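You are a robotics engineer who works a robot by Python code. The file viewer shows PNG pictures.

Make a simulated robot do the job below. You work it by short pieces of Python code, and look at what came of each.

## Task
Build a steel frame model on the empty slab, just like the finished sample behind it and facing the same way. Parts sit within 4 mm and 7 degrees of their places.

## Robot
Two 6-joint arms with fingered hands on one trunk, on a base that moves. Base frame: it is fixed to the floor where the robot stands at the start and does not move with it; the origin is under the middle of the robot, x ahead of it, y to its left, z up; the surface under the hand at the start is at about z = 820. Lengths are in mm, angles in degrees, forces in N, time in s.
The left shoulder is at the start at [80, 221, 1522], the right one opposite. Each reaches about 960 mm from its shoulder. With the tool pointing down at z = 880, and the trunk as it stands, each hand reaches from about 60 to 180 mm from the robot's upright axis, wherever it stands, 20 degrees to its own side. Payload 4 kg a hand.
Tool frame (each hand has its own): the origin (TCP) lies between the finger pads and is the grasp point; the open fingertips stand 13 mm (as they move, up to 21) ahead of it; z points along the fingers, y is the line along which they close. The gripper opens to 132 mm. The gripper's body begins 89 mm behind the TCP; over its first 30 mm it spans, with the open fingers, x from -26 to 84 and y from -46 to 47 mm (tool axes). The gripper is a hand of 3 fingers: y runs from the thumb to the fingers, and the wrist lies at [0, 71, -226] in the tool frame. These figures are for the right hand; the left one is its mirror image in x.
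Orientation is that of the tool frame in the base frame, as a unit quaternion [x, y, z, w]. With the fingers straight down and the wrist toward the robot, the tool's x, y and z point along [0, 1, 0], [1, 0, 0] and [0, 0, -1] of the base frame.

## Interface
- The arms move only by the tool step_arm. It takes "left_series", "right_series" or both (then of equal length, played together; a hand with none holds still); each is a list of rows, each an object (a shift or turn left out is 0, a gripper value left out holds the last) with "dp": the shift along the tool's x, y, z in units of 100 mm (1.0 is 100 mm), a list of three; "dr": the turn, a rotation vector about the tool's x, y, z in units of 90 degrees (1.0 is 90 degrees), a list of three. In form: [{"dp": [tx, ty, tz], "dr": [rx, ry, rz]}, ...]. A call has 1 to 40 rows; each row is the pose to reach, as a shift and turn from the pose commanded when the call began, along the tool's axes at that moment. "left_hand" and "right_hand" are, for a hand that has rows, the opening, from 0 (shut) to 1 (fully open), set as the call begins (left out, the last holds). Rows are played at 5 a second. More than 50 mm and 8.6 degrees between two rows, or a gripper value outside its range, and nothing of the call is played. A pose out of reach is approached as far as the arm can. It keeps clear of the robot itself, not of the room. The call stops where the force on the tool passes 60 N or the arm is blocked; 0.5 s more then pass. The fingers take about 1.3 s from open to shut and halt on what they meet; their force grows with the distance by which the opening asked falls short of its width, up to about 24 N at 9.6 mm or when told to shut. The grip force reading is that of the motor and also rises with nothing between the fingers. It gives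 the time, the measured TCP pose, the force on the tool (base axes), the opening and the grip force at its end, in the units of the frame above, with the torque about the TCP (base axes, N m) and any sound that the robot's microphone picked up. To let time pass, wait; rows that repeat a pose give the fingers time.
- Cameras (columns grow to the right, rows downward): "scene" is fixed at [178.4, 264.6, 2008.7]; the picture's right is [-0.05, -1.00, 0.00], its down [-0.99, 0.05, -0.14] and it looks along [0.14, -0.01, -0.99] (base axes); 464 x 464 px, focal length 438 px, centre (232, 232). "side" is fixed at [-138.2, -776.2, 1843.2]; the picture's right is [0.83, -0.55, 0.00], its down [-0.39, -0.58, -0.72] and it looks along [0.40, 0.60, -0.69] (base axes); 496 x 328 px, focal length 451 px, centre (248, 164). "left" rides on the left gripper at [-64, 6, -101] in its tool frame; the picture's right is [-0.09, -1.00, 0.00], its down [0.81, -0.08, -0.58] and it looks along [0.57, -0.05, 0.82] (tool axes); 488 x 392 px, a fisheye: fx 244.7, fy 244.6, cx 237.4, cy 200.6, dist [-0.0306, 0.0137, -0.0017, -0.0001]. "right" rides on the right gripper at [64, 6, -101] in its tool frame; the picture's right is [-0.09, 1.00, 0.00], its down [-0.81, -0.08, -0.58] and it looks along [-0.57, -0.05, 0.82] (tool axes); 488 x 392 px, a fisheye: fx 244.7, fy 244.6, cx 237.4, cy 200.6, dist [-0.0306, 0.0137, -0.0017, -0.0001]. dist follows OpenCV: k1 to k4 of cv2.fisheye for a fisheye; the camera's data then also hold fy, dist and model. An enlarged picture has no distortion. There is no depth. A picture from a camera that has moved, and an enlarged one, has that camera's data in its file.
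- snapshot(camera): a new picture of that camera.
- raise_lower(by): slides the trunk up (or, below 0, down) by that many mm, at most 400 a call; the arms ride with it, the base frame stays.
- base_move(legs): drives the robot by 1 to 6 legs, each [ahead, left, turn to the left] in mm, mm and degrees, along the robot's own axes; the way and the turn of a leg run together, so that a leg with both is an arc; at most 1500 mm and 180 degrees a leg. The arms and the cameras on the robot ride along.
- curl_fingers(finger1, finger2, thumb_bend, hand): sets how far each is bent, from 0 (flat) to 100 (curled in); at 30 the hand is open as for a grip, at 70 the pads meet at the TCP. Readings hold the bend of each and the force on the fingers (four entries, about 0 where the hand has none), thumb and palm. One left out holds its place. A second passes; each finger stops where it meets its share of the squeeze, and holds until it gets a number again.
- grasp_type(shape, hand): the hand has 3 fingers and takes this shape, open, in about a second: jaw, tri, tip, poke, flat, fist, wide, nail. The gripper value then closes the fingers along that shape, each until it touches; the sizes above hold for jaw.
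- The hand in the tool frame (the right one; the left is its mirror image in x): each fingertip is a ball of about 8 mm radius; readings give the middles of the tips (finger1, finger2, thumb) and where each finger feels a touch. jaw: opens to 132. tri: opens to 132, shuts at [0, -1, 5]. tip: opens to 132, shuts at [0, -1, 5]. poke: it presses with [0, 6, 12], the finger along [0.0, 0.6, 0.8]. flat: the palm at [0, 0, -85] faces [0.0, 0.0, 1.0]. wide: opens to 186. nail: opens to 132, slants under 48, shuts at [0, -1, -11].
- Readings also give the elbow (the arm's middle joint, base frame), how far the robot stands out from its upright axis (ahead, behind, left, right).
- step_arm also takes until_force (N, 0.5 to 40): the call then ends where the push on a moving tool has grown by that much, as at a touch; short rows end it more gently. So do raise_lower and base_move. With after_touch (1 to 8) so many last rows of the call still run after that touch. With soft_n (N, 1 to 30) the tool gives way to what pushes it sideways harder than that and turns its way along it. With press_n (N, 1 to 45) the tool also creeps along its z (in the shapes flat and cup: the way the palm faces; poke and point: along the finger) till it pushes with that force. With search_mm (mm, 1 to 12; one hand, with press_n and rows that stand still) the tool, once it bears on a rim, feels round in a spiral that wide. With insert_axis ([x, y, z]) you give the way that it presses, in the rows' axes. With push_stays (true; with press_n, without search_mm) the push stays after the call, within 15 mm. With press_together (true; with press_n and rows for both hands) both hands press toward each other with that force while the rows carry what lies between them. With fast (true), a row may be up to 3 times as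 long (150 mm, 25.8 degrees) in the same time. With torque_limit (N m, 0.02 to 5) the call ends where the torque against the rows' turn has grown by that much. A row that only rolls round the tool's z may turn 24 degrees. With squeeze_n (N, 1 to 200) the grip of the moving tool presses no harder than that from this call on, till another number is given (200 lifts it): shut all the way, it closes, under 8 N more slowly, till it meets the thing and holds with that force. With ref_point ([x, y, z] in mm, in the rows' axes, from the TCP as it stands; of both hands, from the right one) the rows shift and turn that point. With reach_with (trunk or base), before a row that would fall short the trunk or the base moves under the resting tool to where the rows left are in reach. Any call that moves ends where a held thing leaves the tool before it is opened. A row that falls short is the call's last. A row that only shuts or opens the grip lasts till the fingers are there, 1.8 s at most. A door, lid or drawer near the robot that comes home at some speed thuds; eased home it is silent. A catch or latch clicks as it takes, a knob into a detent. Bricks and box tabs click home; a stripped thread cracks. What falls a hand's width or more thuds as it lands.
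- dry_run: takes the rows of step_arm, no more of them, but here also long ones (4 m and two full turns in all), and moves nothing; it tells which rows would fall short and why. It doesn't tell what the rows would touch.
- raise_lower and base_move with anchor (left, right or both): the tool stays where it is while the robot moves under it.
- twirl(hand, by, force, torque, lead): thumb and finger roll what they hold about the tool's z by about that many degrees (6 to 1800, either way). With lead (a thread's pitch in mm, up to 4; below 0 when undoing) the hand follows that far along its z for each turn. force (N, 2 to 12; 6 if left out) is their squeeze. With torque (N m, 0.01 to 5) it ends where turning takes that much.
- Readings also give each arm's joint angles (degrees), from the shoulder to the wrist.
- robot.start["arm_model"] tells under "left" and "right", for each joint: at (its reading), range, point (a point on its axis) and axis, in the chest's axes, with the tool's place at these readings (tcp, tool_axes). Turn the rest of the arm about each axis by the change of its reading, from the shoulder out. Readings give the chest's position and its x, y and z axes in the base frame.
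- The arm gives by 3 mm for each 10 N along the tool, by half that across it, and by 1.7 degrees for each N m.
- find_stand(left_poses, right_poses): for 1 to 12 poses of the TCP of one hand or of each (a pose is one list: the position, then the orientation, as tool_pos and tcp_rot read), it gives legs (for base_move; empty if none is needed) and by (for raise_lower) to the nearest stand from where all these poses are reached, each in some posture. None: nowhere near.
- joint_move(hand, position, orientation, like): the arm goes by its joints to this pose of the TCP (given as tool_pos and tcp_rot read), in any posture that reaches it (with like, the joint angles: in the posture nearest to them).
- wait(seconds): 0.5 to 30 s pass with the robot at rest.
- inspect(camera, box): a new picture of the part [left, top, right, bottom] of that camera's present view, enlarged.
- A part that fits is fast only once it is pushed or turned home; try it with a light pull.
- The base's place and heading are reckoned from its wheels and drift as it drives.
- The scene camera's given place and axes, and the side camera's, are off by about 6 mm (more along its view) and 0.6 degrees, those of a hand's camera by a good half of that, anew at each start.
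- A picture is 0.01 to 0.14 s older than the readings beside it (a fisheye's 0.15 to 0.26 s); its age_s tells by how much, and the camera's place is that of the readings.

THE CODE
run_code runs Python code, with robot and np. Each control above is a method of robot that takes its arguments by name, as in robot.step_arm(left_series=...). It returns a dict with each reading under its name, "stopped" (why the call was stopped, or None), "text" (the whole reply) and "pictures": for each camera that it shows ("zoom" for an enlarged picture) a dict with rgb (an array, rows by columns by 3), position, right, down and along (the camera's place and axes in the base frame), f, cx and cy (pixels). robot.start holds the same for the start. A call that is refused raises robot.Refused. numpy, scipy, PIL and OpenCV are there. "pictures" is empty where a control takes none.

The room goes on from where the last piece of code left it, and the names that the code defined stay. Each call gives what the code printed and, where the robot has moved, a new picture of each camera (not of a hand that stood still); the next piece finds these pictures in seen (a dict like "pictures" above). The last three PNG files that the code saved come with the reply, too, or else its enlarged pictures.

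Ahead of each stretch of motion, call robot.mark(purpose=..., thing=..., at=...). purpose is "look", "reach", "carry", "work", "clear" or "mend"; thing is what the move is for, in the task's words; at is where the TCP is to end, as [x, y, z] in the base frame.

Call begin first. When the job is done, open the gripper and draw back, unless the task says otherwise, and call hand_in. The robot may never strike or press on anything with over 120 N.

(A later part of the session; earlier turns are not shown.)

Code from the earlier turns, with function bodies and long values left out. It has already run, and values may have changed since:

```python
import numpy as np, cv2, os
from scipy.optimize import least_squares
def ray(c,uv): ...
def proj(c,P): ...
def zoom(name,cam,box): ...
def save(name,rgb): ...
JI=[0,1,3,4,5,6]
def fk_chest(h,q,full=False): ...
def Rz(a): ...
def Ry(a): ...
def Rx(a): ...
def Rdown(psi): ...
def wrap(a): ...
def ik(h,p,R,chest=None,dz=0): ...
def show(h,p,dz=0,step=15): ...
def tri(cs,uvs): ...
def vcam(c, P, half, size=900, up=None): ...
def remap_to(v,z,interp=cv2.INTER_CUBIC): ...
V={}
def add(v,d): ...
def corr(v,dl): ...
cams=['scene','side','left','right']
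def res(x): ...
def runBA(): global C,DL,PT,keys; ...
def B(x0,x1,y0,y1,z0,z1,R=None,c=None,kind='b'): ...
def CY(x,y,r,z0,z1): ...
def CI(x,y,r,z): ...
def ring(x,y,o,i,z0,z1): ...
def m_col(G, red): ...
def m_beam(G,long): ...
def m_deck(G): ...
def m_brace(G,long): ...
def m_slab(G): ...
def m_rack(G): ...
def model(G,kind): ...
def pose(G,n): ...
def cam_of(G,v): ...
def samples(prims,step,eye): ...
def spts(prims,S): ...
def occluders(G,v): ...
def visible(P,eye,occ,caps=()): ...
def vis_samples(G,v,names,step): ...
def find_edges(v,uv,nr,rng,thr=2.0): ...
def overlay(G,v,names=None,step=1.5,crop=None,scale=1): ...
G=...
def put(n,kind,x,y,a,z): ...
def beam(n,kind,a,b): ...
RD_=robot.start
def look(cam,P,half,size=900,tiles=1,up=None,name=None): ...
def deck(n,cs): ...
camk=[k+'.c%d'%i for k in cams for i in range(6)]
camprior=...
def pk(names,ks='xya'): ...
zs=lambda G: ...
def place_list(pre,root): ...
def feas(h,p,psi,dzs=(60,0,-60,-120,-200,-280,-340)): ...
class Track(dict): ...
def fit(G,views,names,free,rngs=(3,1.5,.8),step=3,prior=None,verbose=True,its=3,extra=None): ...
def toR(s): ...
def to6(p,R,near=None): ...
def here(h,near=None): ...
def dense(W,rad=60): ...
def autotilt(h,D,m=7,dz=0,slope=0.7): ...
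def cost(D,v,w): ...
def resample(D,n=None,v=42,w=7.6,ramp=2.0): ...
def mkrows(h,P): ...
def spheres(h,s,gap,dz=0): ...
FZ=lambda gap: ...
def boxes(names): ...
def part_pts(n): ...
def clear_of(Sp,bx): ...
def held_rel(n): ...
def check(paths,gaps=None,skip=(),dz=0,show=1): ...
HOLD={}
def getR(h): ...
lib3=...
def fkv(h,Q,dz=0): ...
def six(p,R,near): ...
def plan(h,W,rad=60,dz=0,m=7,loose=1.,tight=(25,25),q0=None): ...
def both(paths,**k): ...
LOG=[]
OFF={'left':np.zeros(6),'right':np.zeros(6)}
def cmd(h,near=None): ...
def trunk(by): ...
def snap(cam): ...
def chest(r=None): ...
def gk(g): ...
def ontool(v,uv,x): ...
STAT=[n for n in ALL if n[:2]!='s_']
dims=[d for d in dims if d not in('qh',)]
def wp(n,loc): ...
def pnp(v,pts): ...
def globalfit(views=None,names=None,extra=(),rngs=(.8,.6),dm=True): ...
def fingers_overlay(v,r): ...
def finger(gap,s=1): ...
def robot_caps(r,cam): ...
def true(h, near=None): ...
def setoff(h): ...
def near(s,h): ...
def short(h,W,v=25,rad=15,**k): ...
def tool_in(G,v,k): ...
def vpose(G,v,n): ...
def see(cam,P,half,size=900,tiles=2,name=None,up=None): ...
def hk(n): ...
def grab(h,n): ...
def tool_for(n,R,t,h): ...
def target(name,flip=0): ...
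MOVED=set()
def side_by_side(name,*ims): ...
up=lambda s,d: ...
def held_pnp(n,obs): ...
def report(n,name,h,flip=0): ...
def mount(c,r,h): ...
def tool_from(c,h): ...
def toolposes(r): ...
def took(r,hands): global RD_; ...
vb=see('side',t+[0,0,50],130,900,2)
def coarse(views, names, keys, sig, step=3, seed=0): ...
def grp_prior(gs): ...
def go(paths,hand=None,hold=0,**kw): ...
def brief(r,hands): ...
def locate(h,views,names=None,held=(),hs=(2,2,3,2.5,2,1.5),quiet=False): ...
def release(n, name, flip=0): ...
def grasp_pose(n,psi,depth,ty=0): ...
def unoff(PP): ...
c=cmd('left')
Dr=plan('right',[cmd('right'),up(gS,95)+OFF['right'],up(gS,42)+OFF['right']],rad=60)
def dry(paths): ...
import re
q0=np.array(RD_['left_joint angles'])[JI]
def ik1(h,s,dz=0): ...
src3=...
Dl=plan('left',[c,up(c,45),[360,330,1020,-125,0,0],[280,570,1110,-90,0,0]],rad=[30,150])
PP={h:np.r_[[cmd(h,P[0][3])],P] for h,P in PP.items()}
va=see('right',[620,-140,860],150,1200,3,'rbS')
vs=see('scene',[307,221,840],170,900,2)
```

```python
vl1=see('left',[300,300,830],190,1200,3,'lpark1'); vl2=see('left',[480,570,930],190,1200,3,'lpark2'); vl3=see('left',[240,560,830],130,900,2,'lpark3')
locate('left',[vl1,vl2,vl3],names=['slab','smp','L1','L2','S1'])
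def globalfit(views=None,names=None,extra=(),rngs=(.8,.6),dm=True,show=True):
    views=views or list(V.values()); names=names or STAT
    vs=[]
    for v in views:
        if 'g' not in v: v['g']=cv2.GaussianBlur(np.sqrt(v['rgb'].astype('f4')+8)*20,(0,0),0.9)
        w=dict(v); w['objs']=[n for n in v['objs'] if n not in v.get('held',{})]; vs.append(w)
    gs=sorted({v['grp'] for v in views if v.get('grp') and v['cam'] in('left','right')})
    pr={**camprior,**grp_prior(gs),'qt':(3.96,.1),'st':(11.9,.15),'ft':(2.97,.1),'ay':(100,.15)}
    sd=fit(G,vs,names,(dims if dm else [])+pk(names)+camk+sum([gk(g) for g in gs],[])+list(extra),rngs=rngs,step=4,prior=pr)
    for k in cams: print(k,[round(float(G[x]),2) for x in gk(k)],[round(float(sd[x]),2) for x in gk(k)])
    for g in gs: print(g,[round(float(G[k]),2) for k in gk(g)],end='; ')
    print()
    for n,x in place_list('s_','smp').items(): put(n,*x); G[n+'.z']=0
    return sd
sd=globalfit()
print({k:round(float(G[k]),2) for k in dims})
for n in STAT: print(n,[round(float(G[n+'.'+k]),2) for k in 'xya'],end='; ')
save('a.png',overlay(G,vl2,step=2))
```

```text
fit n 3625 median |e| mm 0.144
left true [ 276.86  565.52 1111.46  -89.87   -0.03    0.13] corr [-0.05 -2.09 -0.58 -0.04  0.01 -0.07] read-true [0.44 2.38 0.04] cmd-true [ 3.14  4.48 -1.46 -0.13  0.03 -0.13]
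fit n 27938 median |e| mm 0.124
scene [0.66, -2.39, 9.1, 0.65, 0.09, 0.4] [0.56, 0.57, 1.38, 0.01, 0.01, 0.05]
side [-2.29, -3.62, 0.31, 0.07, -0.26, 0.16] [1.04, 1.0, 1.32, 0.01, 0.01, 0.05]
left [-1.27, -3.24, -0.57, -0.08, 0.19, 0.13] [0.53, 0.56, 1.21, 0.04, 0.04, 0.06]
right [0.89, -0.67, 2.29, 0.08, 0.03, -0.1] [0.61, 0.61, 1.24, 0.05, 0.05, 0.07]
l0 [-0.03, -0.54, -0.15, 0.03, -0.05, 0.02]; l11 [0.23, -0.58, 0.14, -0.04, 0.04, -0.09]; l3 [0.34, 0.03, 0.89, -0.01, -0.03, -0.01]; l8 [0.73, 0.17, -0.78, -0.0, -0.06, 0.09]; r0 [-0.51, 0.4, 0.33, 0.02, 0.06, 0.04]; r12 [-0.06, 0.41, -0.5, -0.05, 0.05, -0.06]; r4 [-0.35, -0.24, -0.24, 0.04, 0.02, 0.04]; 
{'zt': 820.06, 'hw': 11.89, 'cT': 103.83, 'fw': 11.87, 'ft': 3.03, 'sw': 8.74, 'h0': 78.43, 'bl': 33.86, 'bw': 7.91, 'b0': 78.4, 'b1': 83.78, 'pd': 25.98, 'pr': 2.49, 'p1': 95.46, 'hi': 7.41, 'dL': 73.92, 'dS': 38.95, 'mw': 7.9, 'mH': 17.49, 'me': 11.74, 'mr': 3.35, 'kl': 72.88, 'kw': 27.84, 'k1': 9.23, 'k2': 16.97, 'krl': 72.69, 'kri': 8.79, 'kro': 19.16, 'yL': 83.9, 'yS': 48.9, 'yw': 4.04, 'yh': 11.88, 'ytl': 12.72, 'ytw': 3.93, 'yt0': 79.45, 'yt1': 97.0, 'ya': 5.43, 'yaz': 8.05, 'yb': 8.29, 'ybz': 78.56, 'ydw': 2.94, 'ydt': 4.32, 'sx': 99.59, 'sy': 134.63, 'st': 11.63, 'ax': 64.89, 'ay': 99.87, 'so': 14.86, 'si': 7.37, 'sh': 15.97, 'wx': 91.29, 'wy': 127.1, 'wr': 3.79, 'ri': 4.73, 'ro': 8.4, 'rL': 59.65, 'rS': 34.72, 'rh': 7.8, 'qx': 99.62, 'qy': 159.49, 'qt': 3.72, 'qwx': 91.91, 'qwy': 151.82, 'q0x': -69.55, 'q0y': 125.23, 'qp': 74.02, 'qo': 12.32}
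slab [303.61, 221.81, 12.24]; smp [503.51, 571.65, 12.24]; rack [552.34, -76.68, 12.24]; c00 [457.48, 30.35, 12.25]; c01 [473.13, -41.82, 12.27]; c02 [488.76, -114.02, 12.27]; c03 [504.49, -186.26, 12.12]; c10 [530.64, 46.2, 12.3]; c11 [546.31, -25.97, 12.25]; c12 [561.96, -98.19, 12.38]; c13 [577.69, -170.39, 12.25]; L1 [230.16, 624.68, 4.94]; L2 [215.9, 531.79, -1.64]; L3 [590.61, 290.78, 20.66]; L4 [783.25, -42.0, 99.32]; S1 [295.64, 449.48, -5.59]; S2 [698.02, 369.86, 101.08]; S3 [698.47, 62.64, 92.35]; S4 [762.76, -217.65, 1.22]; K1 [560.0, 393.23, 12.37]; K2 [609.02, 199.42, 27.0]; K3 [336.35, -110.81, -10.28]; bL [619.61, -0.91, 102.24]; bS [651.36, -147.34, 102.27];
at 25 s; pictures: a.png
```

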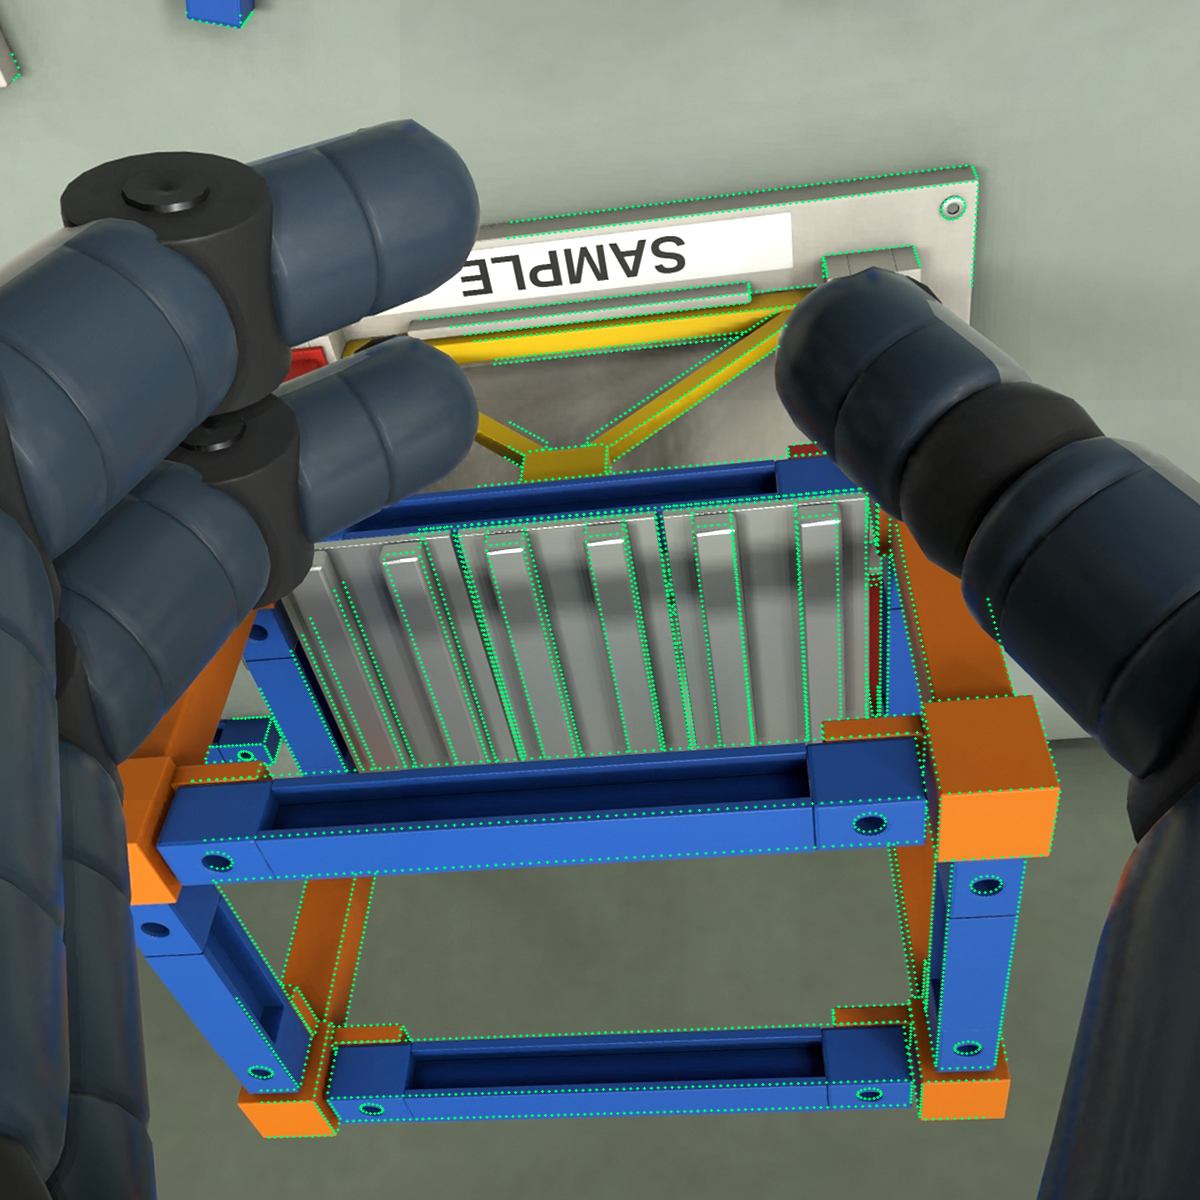

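```python
G['k0']=6.1
setoff('right')
gS=near(grasp_pose('bS',G['bS.a']+90,8.5,-10),'right'); ex6=np.r_[Rz(12.25)[:,0],0,0,0]
P=short('right',[up(gS,20)+ex6*1.2,gS+ex6*1.0],v=15)
check({'right':P-OFF['right']},dict(right=17),skip=['bS'],show=0)
robot.mark(purpose='reach',thing='short brace',at=list(gS[:3]))
r=go({'right':P})
va=see('right',[630,-150,870],110,1000,2); locate('right',[va],names=[n for n in STAT if n!='bL']); print(true('right')-gS)
save('a.png',overlay(G,va))
```

```text
right command - true [ 3.    0.5  -3.48 -0.03 -0.24  0.04]
{'right m': (6.6, 0), 'right': (1.5, 'c13', 4), 'arms': (302, 0)}
t26.1 right [ 652.16 -148.19  916.3  -167.7     0.21  -10.05] F [-0.9, -0.2, -0.7] M [-0.01, 0.01, -0.01] gap 17.3 ff [0.0, 0.0, 0.1, 0.1, 0.1, 0.0] tips [[11.8, 15.6, 5.4], [-11.9, 15.8, 5.3], [0.5, -17.2, 4.2]] q [-2.1, 23.8, 0.0, 53.0, 22.4, -40.1, 161.0] chest [3.0, 0.7, 1580.7]
fit n 1363 median |e| mm 0.121
right true [ 653.96 -148.32  916.44 -167.66    0.16  -10.1 ] corr [ 1.8  -0.21  0.07  0.06 -0.04  0.04] read-true [-1.36  0.72 -1.44] cmd-true [ 1.55  0.93 -3.21 -0.1  -0.4   0.14]
[ 2.43 -0.21 -0.27  0.07  0.16 -0.1 ]
at 26 s; pictures: scene, right, side, a.png
```

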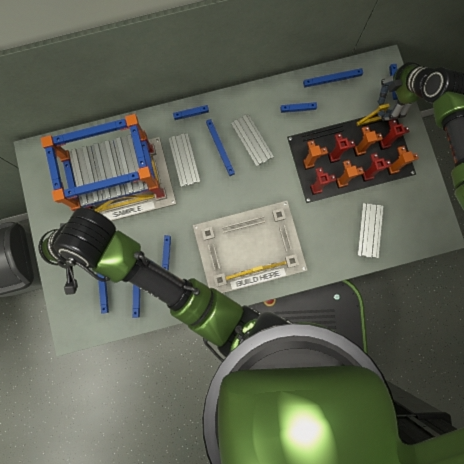

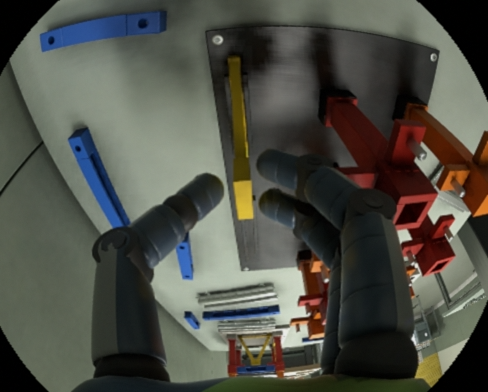

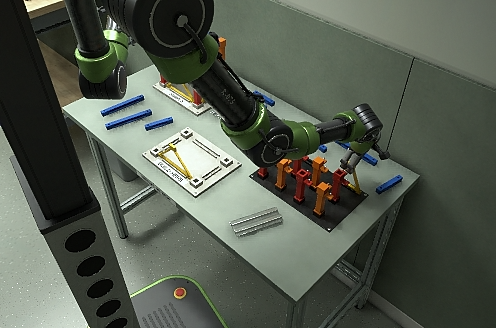

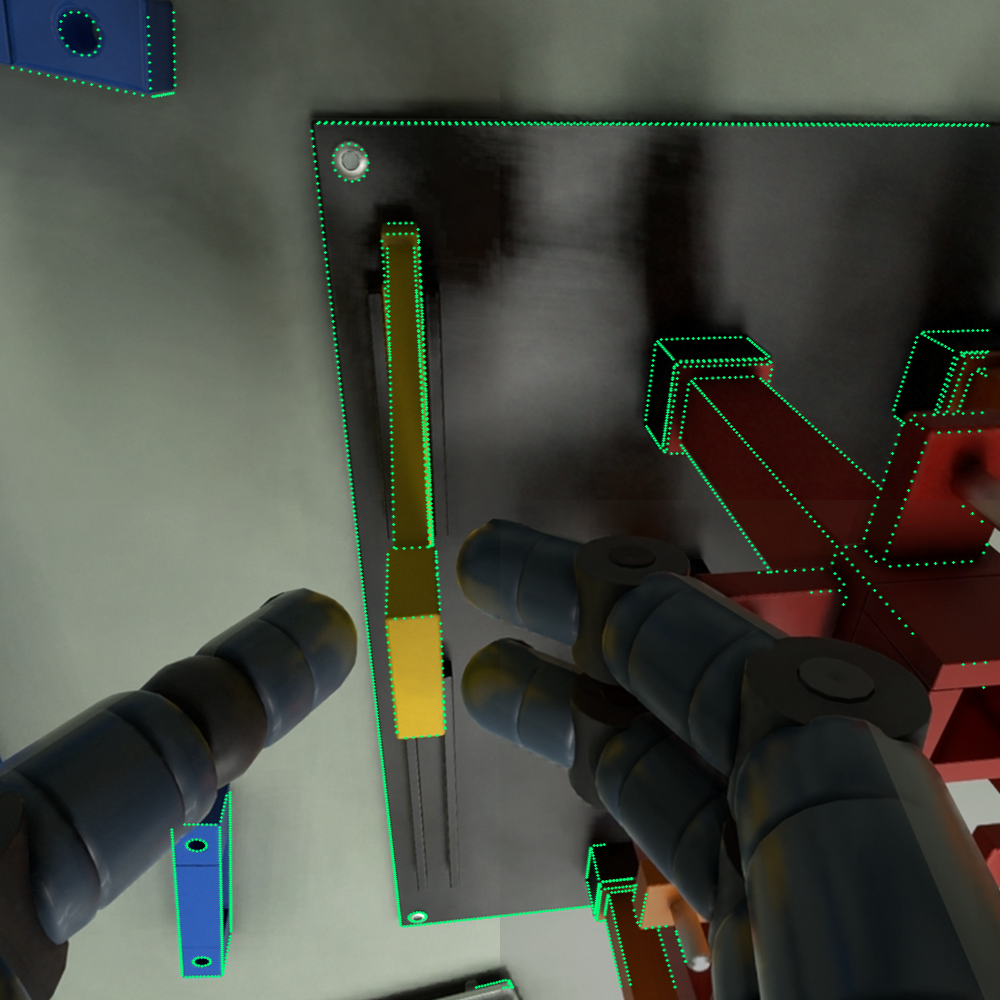

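```python
def ontool(v,uv,x):
    c=cam_of(G,v); p,R=tool_in(G,v,v['cam'][0]); o=R.T@(c['position']-p); d=ray(c,uv)@R; return o+d*((x-o[0])/d[:,0])[:,None]
print(ontool(va,[(458,565)],12),ontool(va,[(462,690)],-12),ontool(va,[(357,635)],0))
print(ontool(va,[(503,567)],12),ontool(va,[(503,688)],-12),ontool(va,[(310,637)],0))
v=V['rbS']; print(ontool(v,[(540,755)],12),ontool(v,[(542,905)],-12),ontool(v,[(417,848)],0))
v=V['r4rack']; print(ontool(v,[(868,462)],12),ontool(v,[(873,640)],-12),ontool(v,[(606,590)],0))
v=V['l3rack']; print(ontool(v,[(584,815)],-12),ontool(v,[(580,968)],12),ontool(v,[(794,915)],0))
v=V['lpark2']; print(ontool(v,[(480,212)],-12),ontool(v,[(479,410)],12),ontool(v,[(776,362)],0))
vz=see('right',true('right')[:3],40,900,1); save('a.png',overlay(G,vz,['bS']))
for r_ in LOG: print(r_['left_finger_gap'],r_['left_fingertips'],r_['right_finger_gap'],r_['right_fingertips'])
```

```text
[[12.    9.64  6.48]] [[-12.     9.56   6.1 ]] [[ 0.   -7.49  6.8 ]]
[[12.   16.78  4.83]] [[-12.    16.69   5.78]] [[  0.   -15.18   7.16]]
[[12.    9.69  6.68]] [[-12.     9.45   6.98]] [[ 0.   -7.38  4.98]]
[[12.   15.99  5.24]] [[-12.    16.29   7.04]] [[  0.   -13.1    3.54]]
[[-12.    13.57   3.88]] [[12.   13.88  5.55]] [[  0.   -14.43   3.35]]
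[[-12.    14.63   6.  ]] [[12.   15.11  8.5 ]] [[  0.   -14.85   3.26]]
132.0 [[-11.8, 73.4, 4.5], [12.0, 74.4, 4.9], [-0.1, -74.5, 3.5]] 131.6 [[13.0, 74.0, 4.5], [-11.9, 73.6, 5.2], [0.1, -74.9, 4.2]]
28.2 [[-12.5, 22.6, 4.3], [12.1, 22.2, 4.3], [0.1, -23.0, 3.5]] 29.2 [[12.3, 22.9, 5.4], [-12.4, 22.9, 4.5], [-0.2, -24.5, 3.5]]
17.5 [[-12.0, 17.2, 5.0], [11.6, 17.2, 4.7], [0.3, -17.2, 3.5]] 29.2 [[12.3, 22.9, 5.4], [-12.4, 22.9, 4.5], [-0.2, -24.5, 3.5]]
3.2 [[-12.3, 9.4, 5.8], [12.4, 10.0, 6.0], [0.0, -10.6, 3.6]] 29.2 [[12.3, 22.9, 5.4], [-12.4, 22.9, 4.5], [-0.2, -24.5, 3.5]]
3.3 [[-12.0, 9.8, 4.8], [12.7, 10.3, 4.9], [0.5, -10.3, 3.2]] 29.2 [[12.3, 22.9, 5.4], [-12.4, 22.9, 4.5], [-0.2, -24.5, 3.5]]
3.5 [[-12.0, 9.8, 4.8], [12.7, 10.3, 4.9], [0.5, -10.3, 3.2]] 29.2 [[12.3, 22.9, 5.4], [-12.4, 22.9, 4.5], [-0.2, -24.5, 3.5]]
3.7 [[-11.4, 8.4, 5.5], [12.4, 9.2, 5.0], [0.5, -10.3, 3.2]] 29.2 [[12.3, 22.9, 5.4], [-12.4, 22.9, 4.5], [-0.2, -24.5, 3.5]]
29.6 [[-12.1, 22.4, 5.9], [12.1, 22.1, 5.6], [0.1, -24.5, 3.7]] 17.3 [[11.8, 15.6, 5.4], [-11.9, 15.8, 5.3], [0.5, -17.2, 4.2]]
29.6 [[-12.1, 22.4, 5.9], [12.1, 22.1, 5.6], [0.1, -24.5, 3.7]] 17.3 [[11.8, 15.6, 5.4], [-11.9, 15.8, 5.3], [0.5, -17.2, 4.2]]
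at 26 s; pictures: a.png
```

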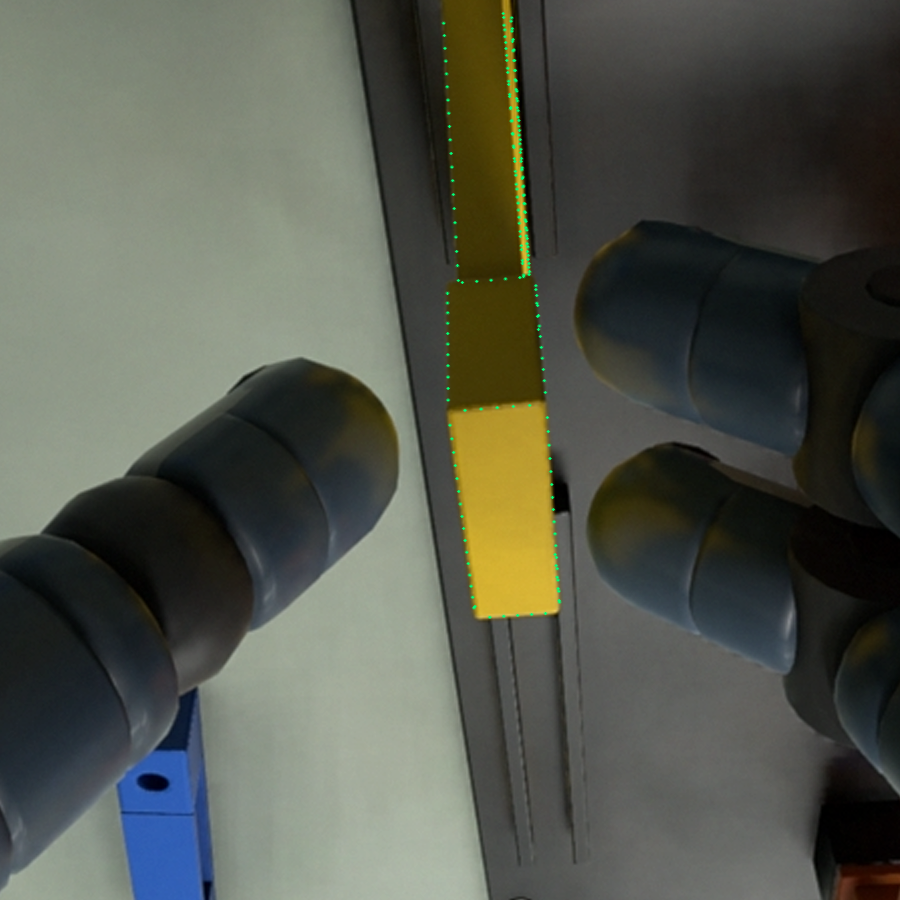

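```python
vzl=see('left',true('left')[:3],40,900,1)
def ballfit(v,tips):
    c=cam_of(G,v); p,R=tool_in(G,v,v['cam'][0]); out=[]; im=v['rgb'].copy()
    for tip in tips:
        P=p+R@tip; u=proj(c,P)[0]; D=np.linalg.norm(P-c['position']); rr=8.3*c['f']/D
        dirn=proj(c,P+R@[0,-np.sign(tip[1]),0.45])[0]-u; a0=np.arctan2(dirn[1],dirn[0]); A=a0+np.radians(np.linspace(-62,62,40)); nr=np.c_[np.cos(A),np.sin(A)]
        x=np.r_[u,rr]
        for rg in(22,10,5):
            uv=x[:2]+x[2]*nr; off,ok,g=find_edges(v,uv,nr,np.full(len(A),float(rg))); q=(uv+off[:,None]*nr)[ok]
            x=least_squares(lambda x:np.r_[np.linalg.norm(q-x[:2],axis=1)-x[2],(x[2]-rr)/3],x,loss='soft_l1').x
        cv2.circle(im,(int(x[0]),int(x[1])),int(x[2]),(0,255,0),1,cv2.LINE_AA); cv2.circle(im,(int(u[0]),int(u[1])),3,(255,0,0),-1); cv2.circle(im,(int(x[0]),int(x[1])),3,(0,255,0),-1)
        print(tip,'seen at',ontool(v,[x[:2]],tip[0])[0],'r',round(x[2]*D/c['f'],2)); out.append(x[:2])
    return im,out
tr_=np.array([[12,16.3,5.],[-12,16.3,5.],[0,-17.2,3.8]]); tl_=np.array([[-12,22.6,5.],[12,22.6,5.],[0,-23.7,3.8]])
i1,o1=ballfit(vz,tr_); i2,o2=ballfit(vzl,tl_); side_by_side('a.png',i1,i2)
```

```text
[12.  16.3  5. ] seen at [12.   16.68  4.31] r 7.55
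[-12.   16.3   5. ] seen at [-12.    14.71   5.23] r 6.86
[  0.  -17.2   3.8] seen at [  0.   -16.18   4.49] r 8.92
[-12.   22.6   5. ] seen at [-12.    22.32   4.63] r 8.06
[12.  22.6  5. ] seen at [12.   22.89  6.64] r 7.97
[  0.  -23.7   3.8] seen at [  0.   -23.79   3.91] r 8.96
at 26 s; pictures: a.png
```

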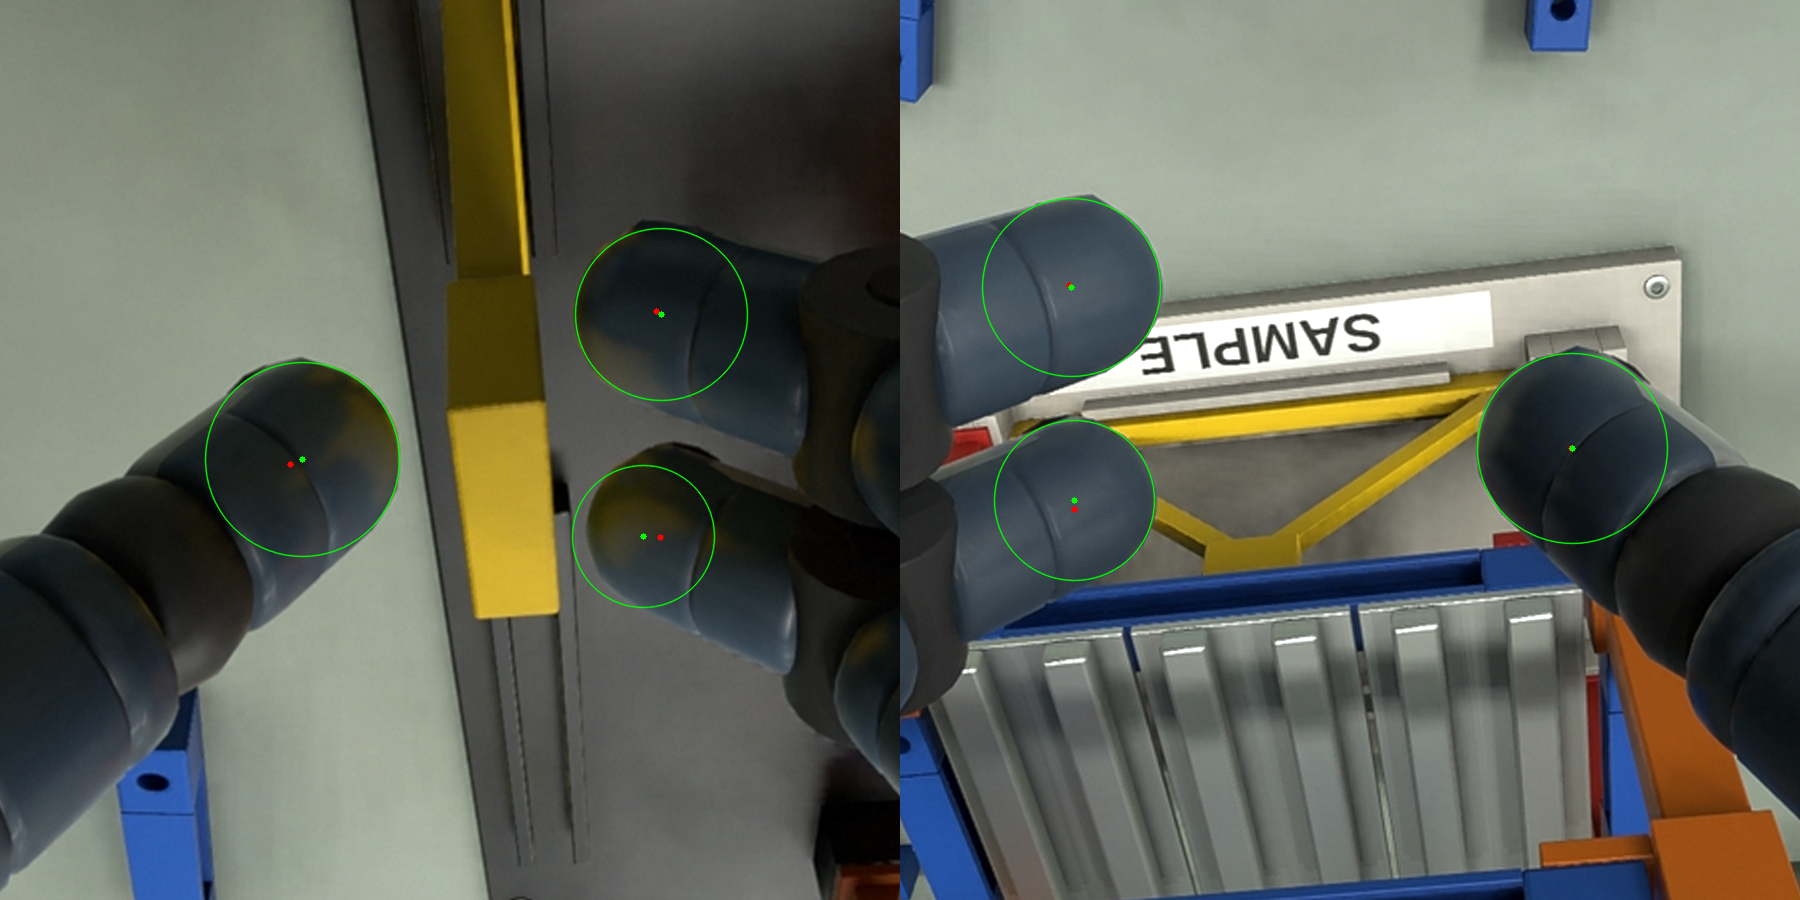

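```python
G['right.c1']-=0.95; camprior['right.c1']=(G['right.c1'],.15); camprior['left.c1']=(G['left.c1'],.15)
camprior['left.c0']=(G['left.c0'],.5); camprior['right.c0']=(G['right.c0'],.5)
locate('right',[va],names=[n for n in STAT if n!='bL']); print(true('right')-gS)
s=gS+OFF['right']; s[3:]=cmd('right',gS[3])[3:]
r=go({'right':np.array([s])},hand=dict(right=0),hold=3,squeeze_n=12)
MOVED|={'bL','bS'}
va=see('right',[630,-150,870],110,1000,2); locate('right',[va]); grab('right','bS'); va['held']=dict(HOLD); locate('right',[va],held=['bS'],hs=(1,1,1,1,1,1))
Rr,tr=held_rel('bS'); print('top in tool',Rr@[0,0,G['yt1']]+tr)
vz=see('right',true('right')[:3],40,900,1)
side_by_side('a.png',overlay(G,va),vz['rgb'])
```

```text
fit n 1357 median |e| mm 0.115
right true [ 653.04 -148.54  916.42 -167.65    0.16  -10.12] corr [ 0.89 -0.45  0.02  0.07 -0.03  0.04] read-true [-0.44  0.94 -1.42] cmd-true [ 2.47  1.15 -3.19 -0.11 -0.4   0.16]
[ 1.51 -0.44 -0.3   0.08  0.16 -0.12]
t27.3 right [ 650.47 -148.5   914.97 -167.69    0.07  -10.02] F [-1.1, 0.7, -0.3] M [0.03, 0.04, 0.02] gap 4.4 ff [5.3, 5.4, 0.0, 0.1, 10.5, 0.0] tips [[11.8, 11.2, 4.9], [-11.1, 11.1, 5.2], [-0.3, -8.4, 4.1]] q [-2.1, 23.4, 0.0, 53.7, 22.3, -40.3, 161.1] chest [3.0, 0.7, 1580.7]
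fit n 1034 median |e| mm 0.175
right true [ 650.94 -148.84  915.41 -167.67    0.17  -10.06] corr [ 0.67 -0.37  0.39  0.02  0.11  0.02] read-true [ 0.36  1.04 -0.81] cmd-true [ 3.05  1.89 -1.88 -0.09 -0.41  0.11]
in hand [14.66 -1.01 90.46]
fit n 1038 median |e| mm 0.176
fit n 345 median |e| mm 0.108
held bS [14.68 -0.53 89.68  0.76 -0.39 -0.85] sd [0.13 0.05 0.38 0.05 0.21 0.07]
right true [ 650.95 -148.85  915.41 -167.67    0.18  -10.07] corr [ 0.68 -0.38  0.39  0.03  0.12  0.02] read-true [ 0.35  1.05 -0.81] cmd-true [ 3.05  1.89 -1.88 -0.09 -0.42  0.11]
top in tool [-1.6   1.26 -5.93]
at 27 s; pictures: scene, right, side, a.png
```

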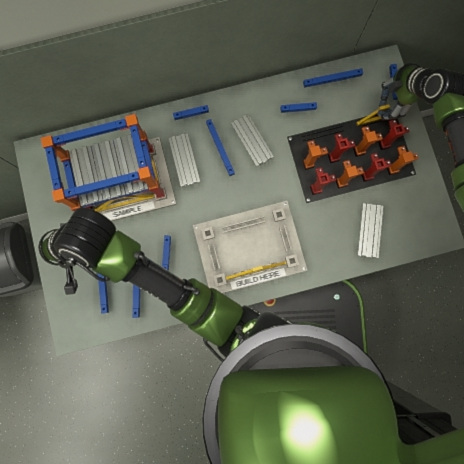

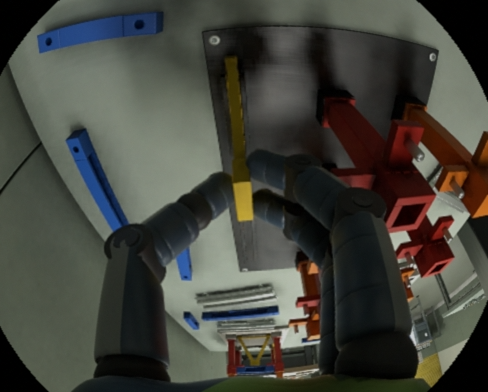

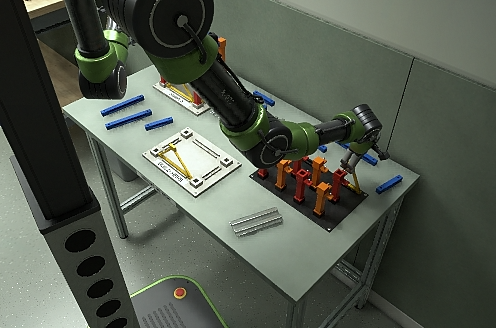

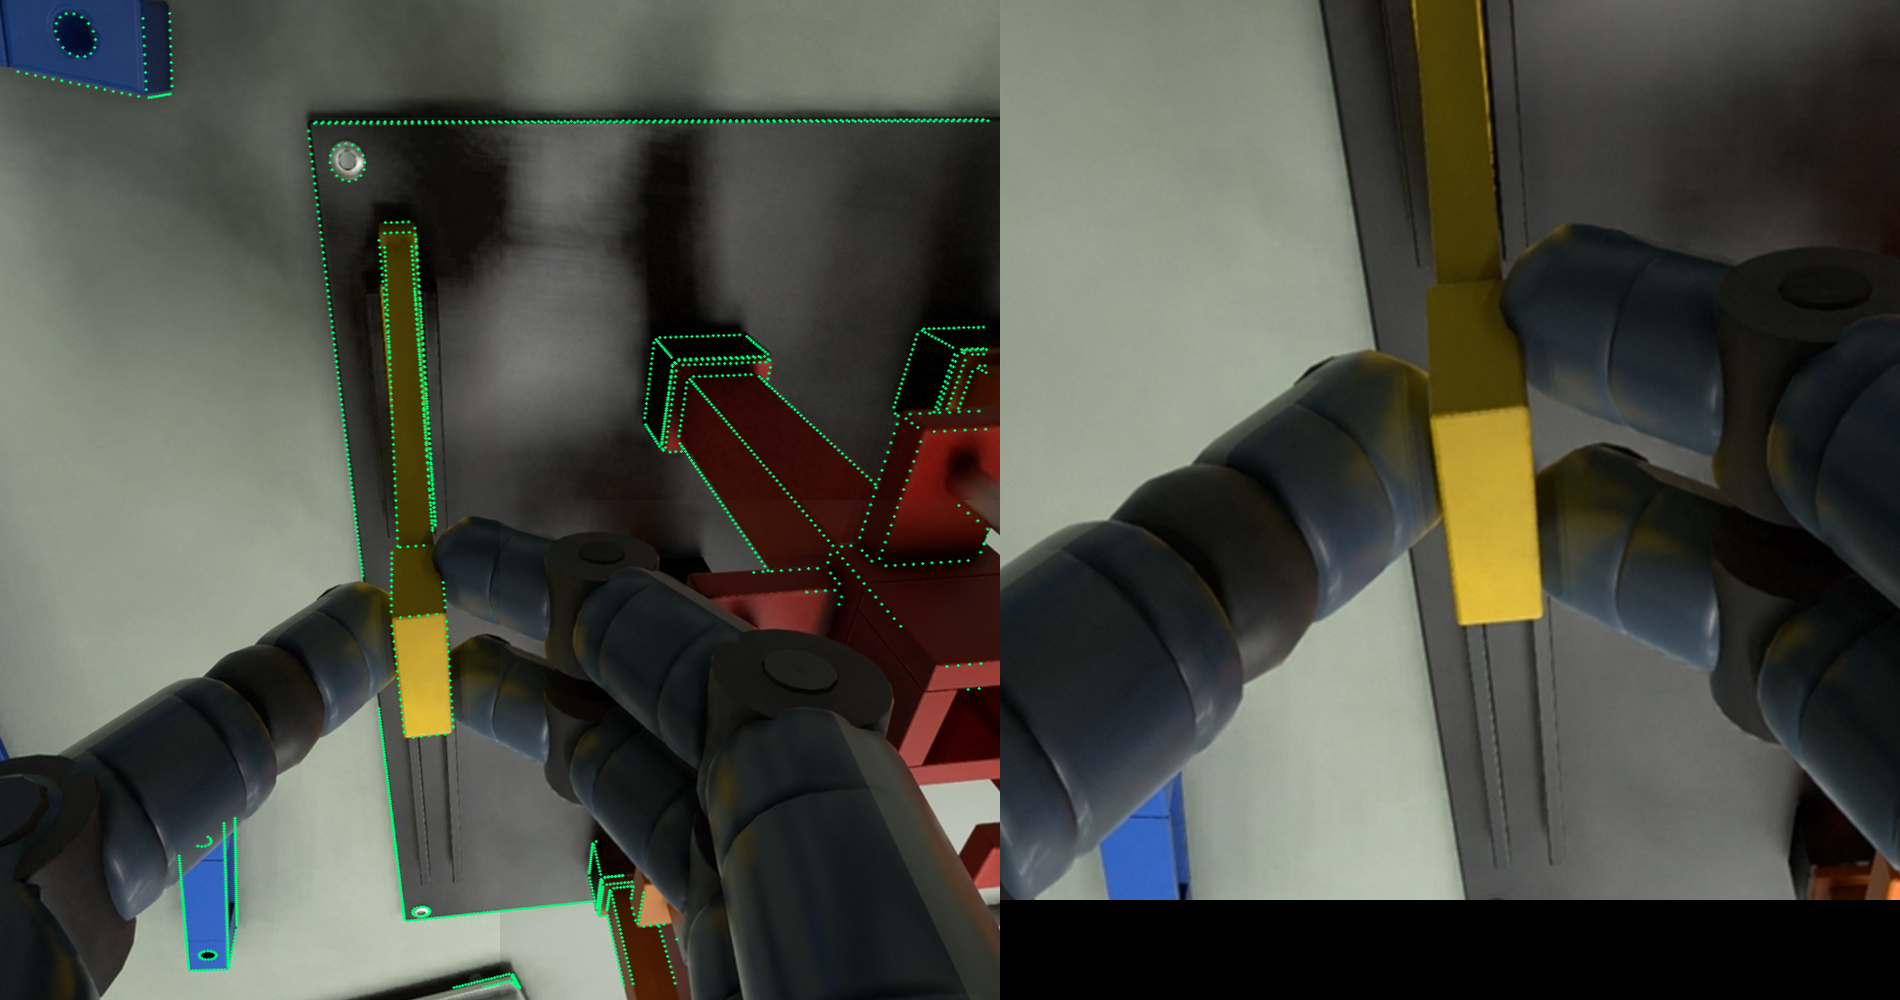

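```python
robot.mark(purpose='carry',thing='short brace',at=list(tool_for('bS',*target('yR'),'right')[:3]))
c=cmd('right'); P=np.array([up(c,d) for d in(2,6,11,16,22)])
r=go({'right':P},until_force=5)
va=see('right',[630,-150,870],110,1000,2); locate('right',[va],held=['bS'],hs=(2,3,4,3,2,1.5))
Rr,tr=held_rel('bS'); print('top in tool',Rr@[0,0,G['yt1']]+tr)
vz=see('right',true('right')[:3],40,900,1)
side_by_side('a.png',overlay(G,va),vz['rgb'])
```

```text
t28.9 right [ 652.23 -148.73  935.83 -167.74    0.08   -9.99] F [-0.5, -0.5, -0.4] M [-0.02, 0.0, 0.0] gap 4.4 ff [5.5, 5.5, 0.0, 0.1, 11.0, 0.0] tips [[11.8, 11.2, 4.9], [-11.1, 11.1, 5.2], [-0.3, -8.4, 4.1]] q [-2.0, 22.1, 0.0, 59.4, 20.5, -44.3, 163.4] chest [2.9, 0.7, 1580.7]
fit n 856 median |e| mm 0.148
fit n 238 median |e| mm 0.085
held bS [14.47 -2.79 89.88  2.45 -0.24 -1.04] sd [0.18 0.09 0.41 0.07 0.25 0.1 ]
right true [ 651.81 -149.07  935.59 -167.68    0.18  -10.02] corr [-0.18 -0.33 -0.26 -0.    0.11  0.06] read-true [ 0.49 -0.33 -0.39] cmd-true [ 2.19  2.12 -0.06 -0.08 -0.42  0.06]
top in tool [-2.04  1.88 -5.6 ]
at 29 s; pictures: scene, right, side, a.png
```

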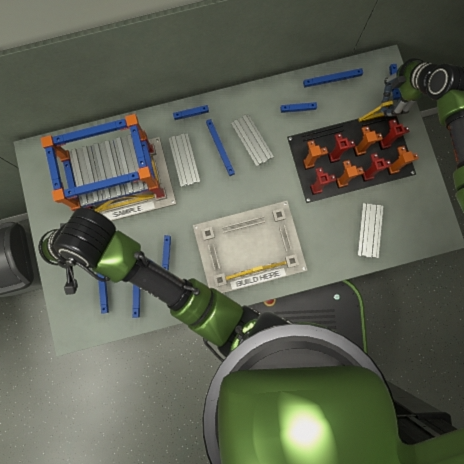

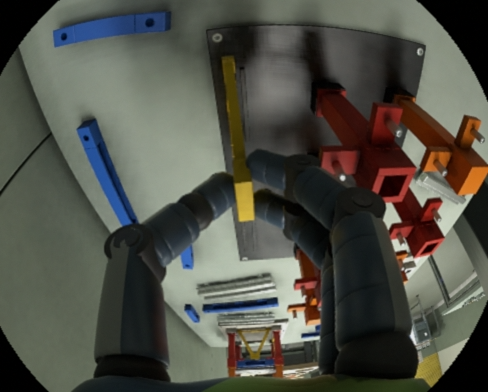

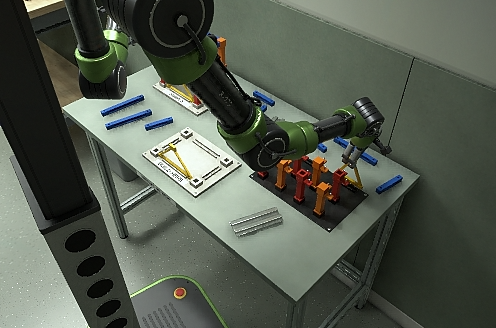

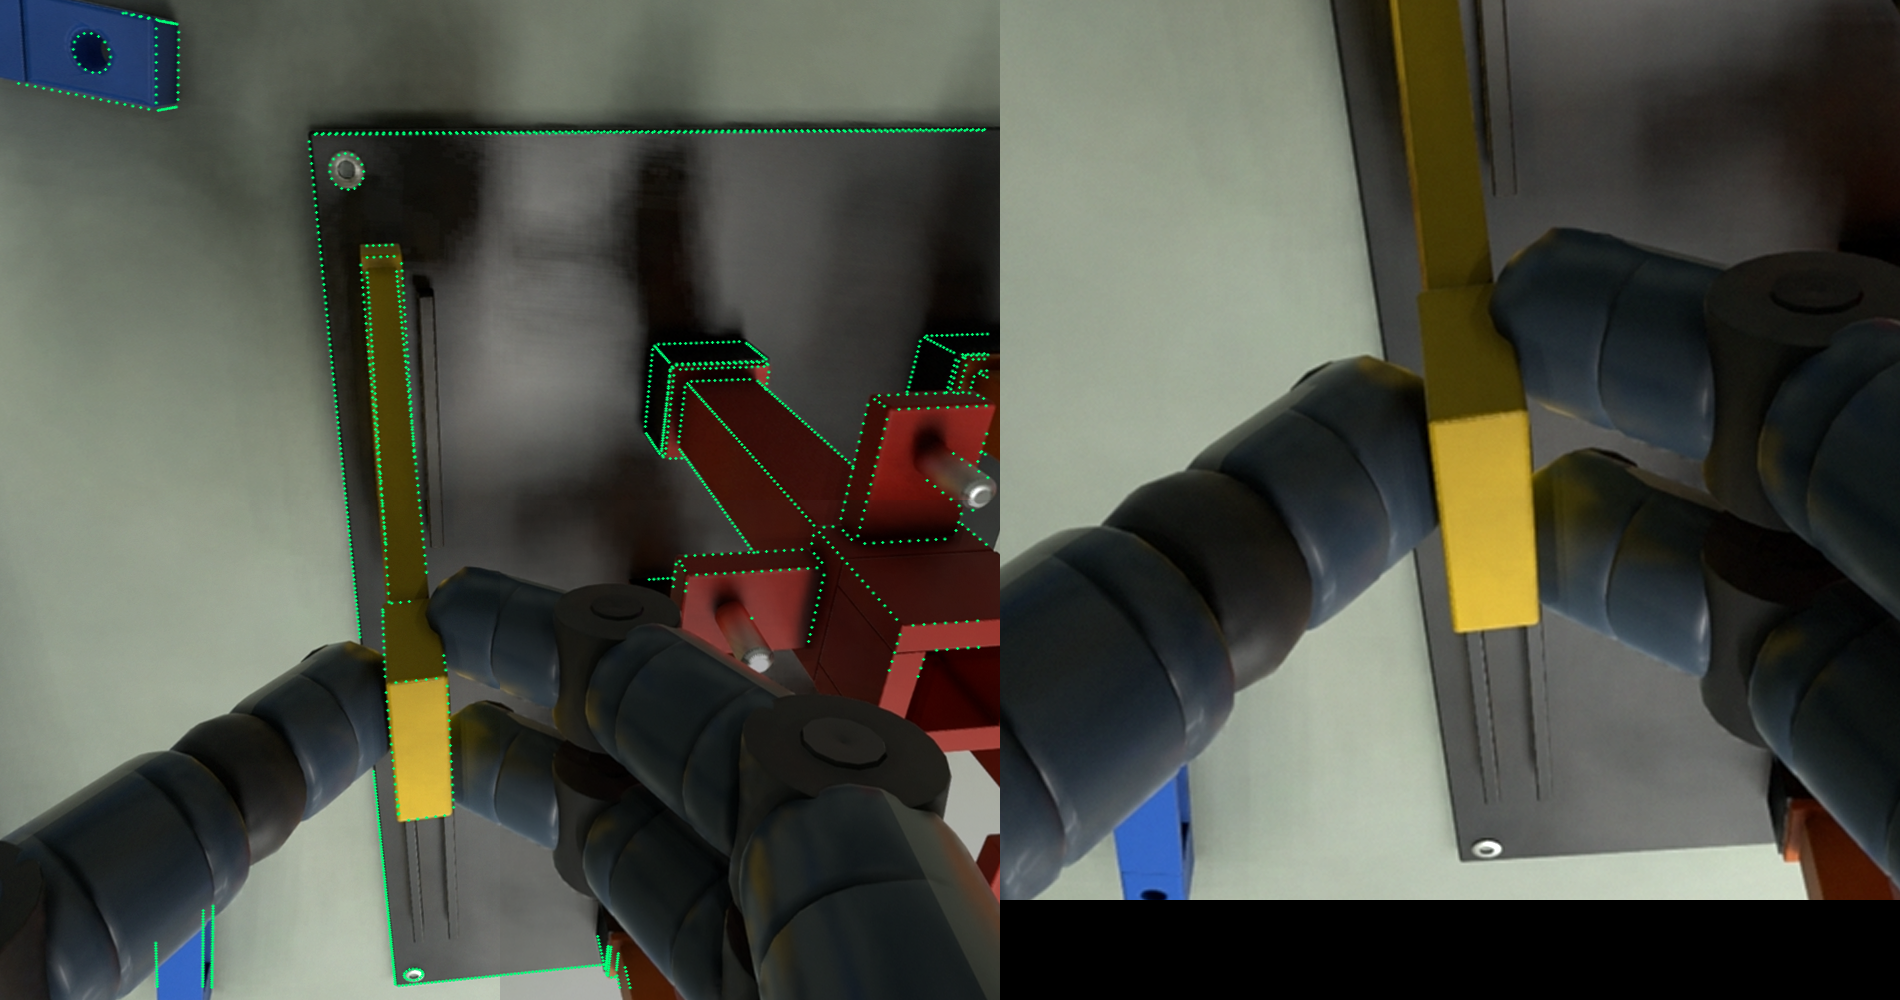

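```python
OFF['right'][:3]=[3,1.5,-2.5]
R,t=target('yR'); sT=tool_for('bS',R,t,'right'); print(sT)
c=cmd('right'); hov=up(sT,25)+OFF['right']
W=[c,up(c,135)+[-10,0,0,12,0,0],np.r_[400,65,1070,hov[3]-8,hov[4:]],up(hov,50),hov]
D=plan('right',W,rad=[70,90,40])
PP=both({'right':D}); check(unoff(PP),dict(right=5),show=2)
assert dry(PP)
r=go(PP,hold=1)
va=see('right',t+[0,0,20],130,1200,3,'rR'); vb=see('side',t+[0,0,50],110,900,2); vc=see('scene',t+[0,0,50],110,900,2); vd=see('left',t+[0,0,50],110,900,1)
locate('right',[va,vb,vc],names=['slab'],held=['bS']); report('bS','yR','right')
save('a.png',overlay(G,va)); side_by_side('b.png',overlay(G,vb,['slab','bS']),overlay(G,vc,['slab','bS']))
```

```text
[ 324.08  122.44  922.75 -258.3     2.76   -9.81]
 0 | r [ 650 -148  948 -167    0  -10] q[ -2  22  61  21 -47 163] m  9   20 c13 held   33 rack | arms 302
 2 | r [ 644 -147 1020 -160    0  -11] q[ -1  21  75  24 -62 160] m 12   77 c13 held   29 c12 | arms 302
 4 | r [ 620 -130 1070 -145    0  -12] q[ -1  21  83  30 -76 151] m 21  116 c13 held   41 c12 | arms 302
 6 | r [ 592 -116 1077 -130    2  -11] q[ -3  20  86  34 -85 141] m 30  121 c13 held   43 c12 | arms 302
 8 | r [ 573 -107 1076 -116    3   -8] q[ -5  19  87  35 -91 130] m 24  119 c12 held   41 c12 | arms 302
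10 | r [ 563 -100 1074 -102    5   -4] q[ -8  19  89  34 -96 119] m 19  117 c12 held   37 c12 | arms 301
12 | r [ 558  -94 1070  -89    8    0] q[ -10   18   90   32 -100  107] m 15  113 c12 held   33 c12 | arms 301
14 | r [ 557  -88 1067  -75   12    4] q[ -13   16   92   29 -104   94] m 11  109 c12 held   27 c12 | arms 299
16 | r [ 558  -80 1063  -62   17    7] q[ -15   15   93   25 -106   82] m  9  106 c12 held   21 c12 | arms 298
18 | r [ 559  -70 1060  -49   22    9] q[ -18   13   94   20 -107   68] m  8  104 c12 held   20 c12 | arms 295
20 | r [ 559  -59 1058  -35   28    9] q[ -20   12   96   15 -108   55] m  7   99 c11 held   23 c12 | arms 293
22 | r [ 558  -46 1057 -380   33    7] q[ -23   10   97    9 -108   42] m  7   96 c11 held   35 c12 | arms 289
24 | r [ 554  -33 1056 -364   37    3] q[ -25    9   98    3 -108   28] m  7   95 c11 held   48 c12 | arms 282
26 | r [ 547  -21 1056 -346   39   -4] q[ -27    7   99   -3 -108   15] m  7   93 c01 held   52 c11 | arms 274
28 | r [ 537  -10 1056 -328   39  -11] q[ -29    6  101   -9 -108    1] m  7   94 c01 held   40 c10 | arms 266
30 | r [ 524   -2 1057 -311   35  -17] q[ -31    5  102  -15 -108  -12] m  7   97 c11 held   31 c10 | arms 258
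32 | r [ 509    4 1058 -295   30  -21] q[ -33    4  103  -21 -108  -26] m  7  102 c11 held   29 c10 | arms 249
34 | r [ 492    8 1061 -281   23  -23] q[ -35    3  105  -27 -108  -40] m  7  105 c01 held   23 c00 | arms 239
36 | r [ 473    9 1064 -269   15  -22] q[ -38    3  106  -33 -108  -54] m  7  107 c00 held   23 c00 | arms 226
38 | r [ 451   12 1069 -257    7  -19] q[ -42    2  108  -39 -108  -67] m  7  111 c00 held   33 c00 | arms 207
40 | r [ 416   35 1071 -244    2  -15] q[ -48    2  109  -43 -108  -77] m  7  118 c00 held   39 c00 | arms 166
42 | r [ 369   92 1037 -242    4  -16] q[ -58    2  103  -40 -108  -66] m  7  112 c00 held   82 c00 | arms 105
44 | r [ 331  124  979 -253    5  -12] q[ -63    7   88  -33 -113  -47] m  2   90 p_yF held   40 slab | arms 66
46 | r [ 324  122  948 -258    3  -10] q[ -64    9   80  -31 -113  -40] m  2   71 p_yF held    9 slab | arms 65
{'right m': (0.7, 45), 'right': (19.6, 'c13', 0), 'arms': (64, 45)}
Traceback (most recent call last):
  File "code55", line 8, in <module>
    assert dry(PP)
           ~~~^^^^
  File "code46", line 3, in dry
    r=robot.dry_run(**{h+'_series':mkrows(h,P) for h,P in paths.items()}); L=[l for l in r['text'].split('\n') if 'fingertips' not in l]; print(L); return 'every row is in reach' in r['text'] and 'short' not in r['text']
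Refused: the rows must be a list of 1 to 40 entries
at 29 s; pictures: none, as the robot has not moved
```

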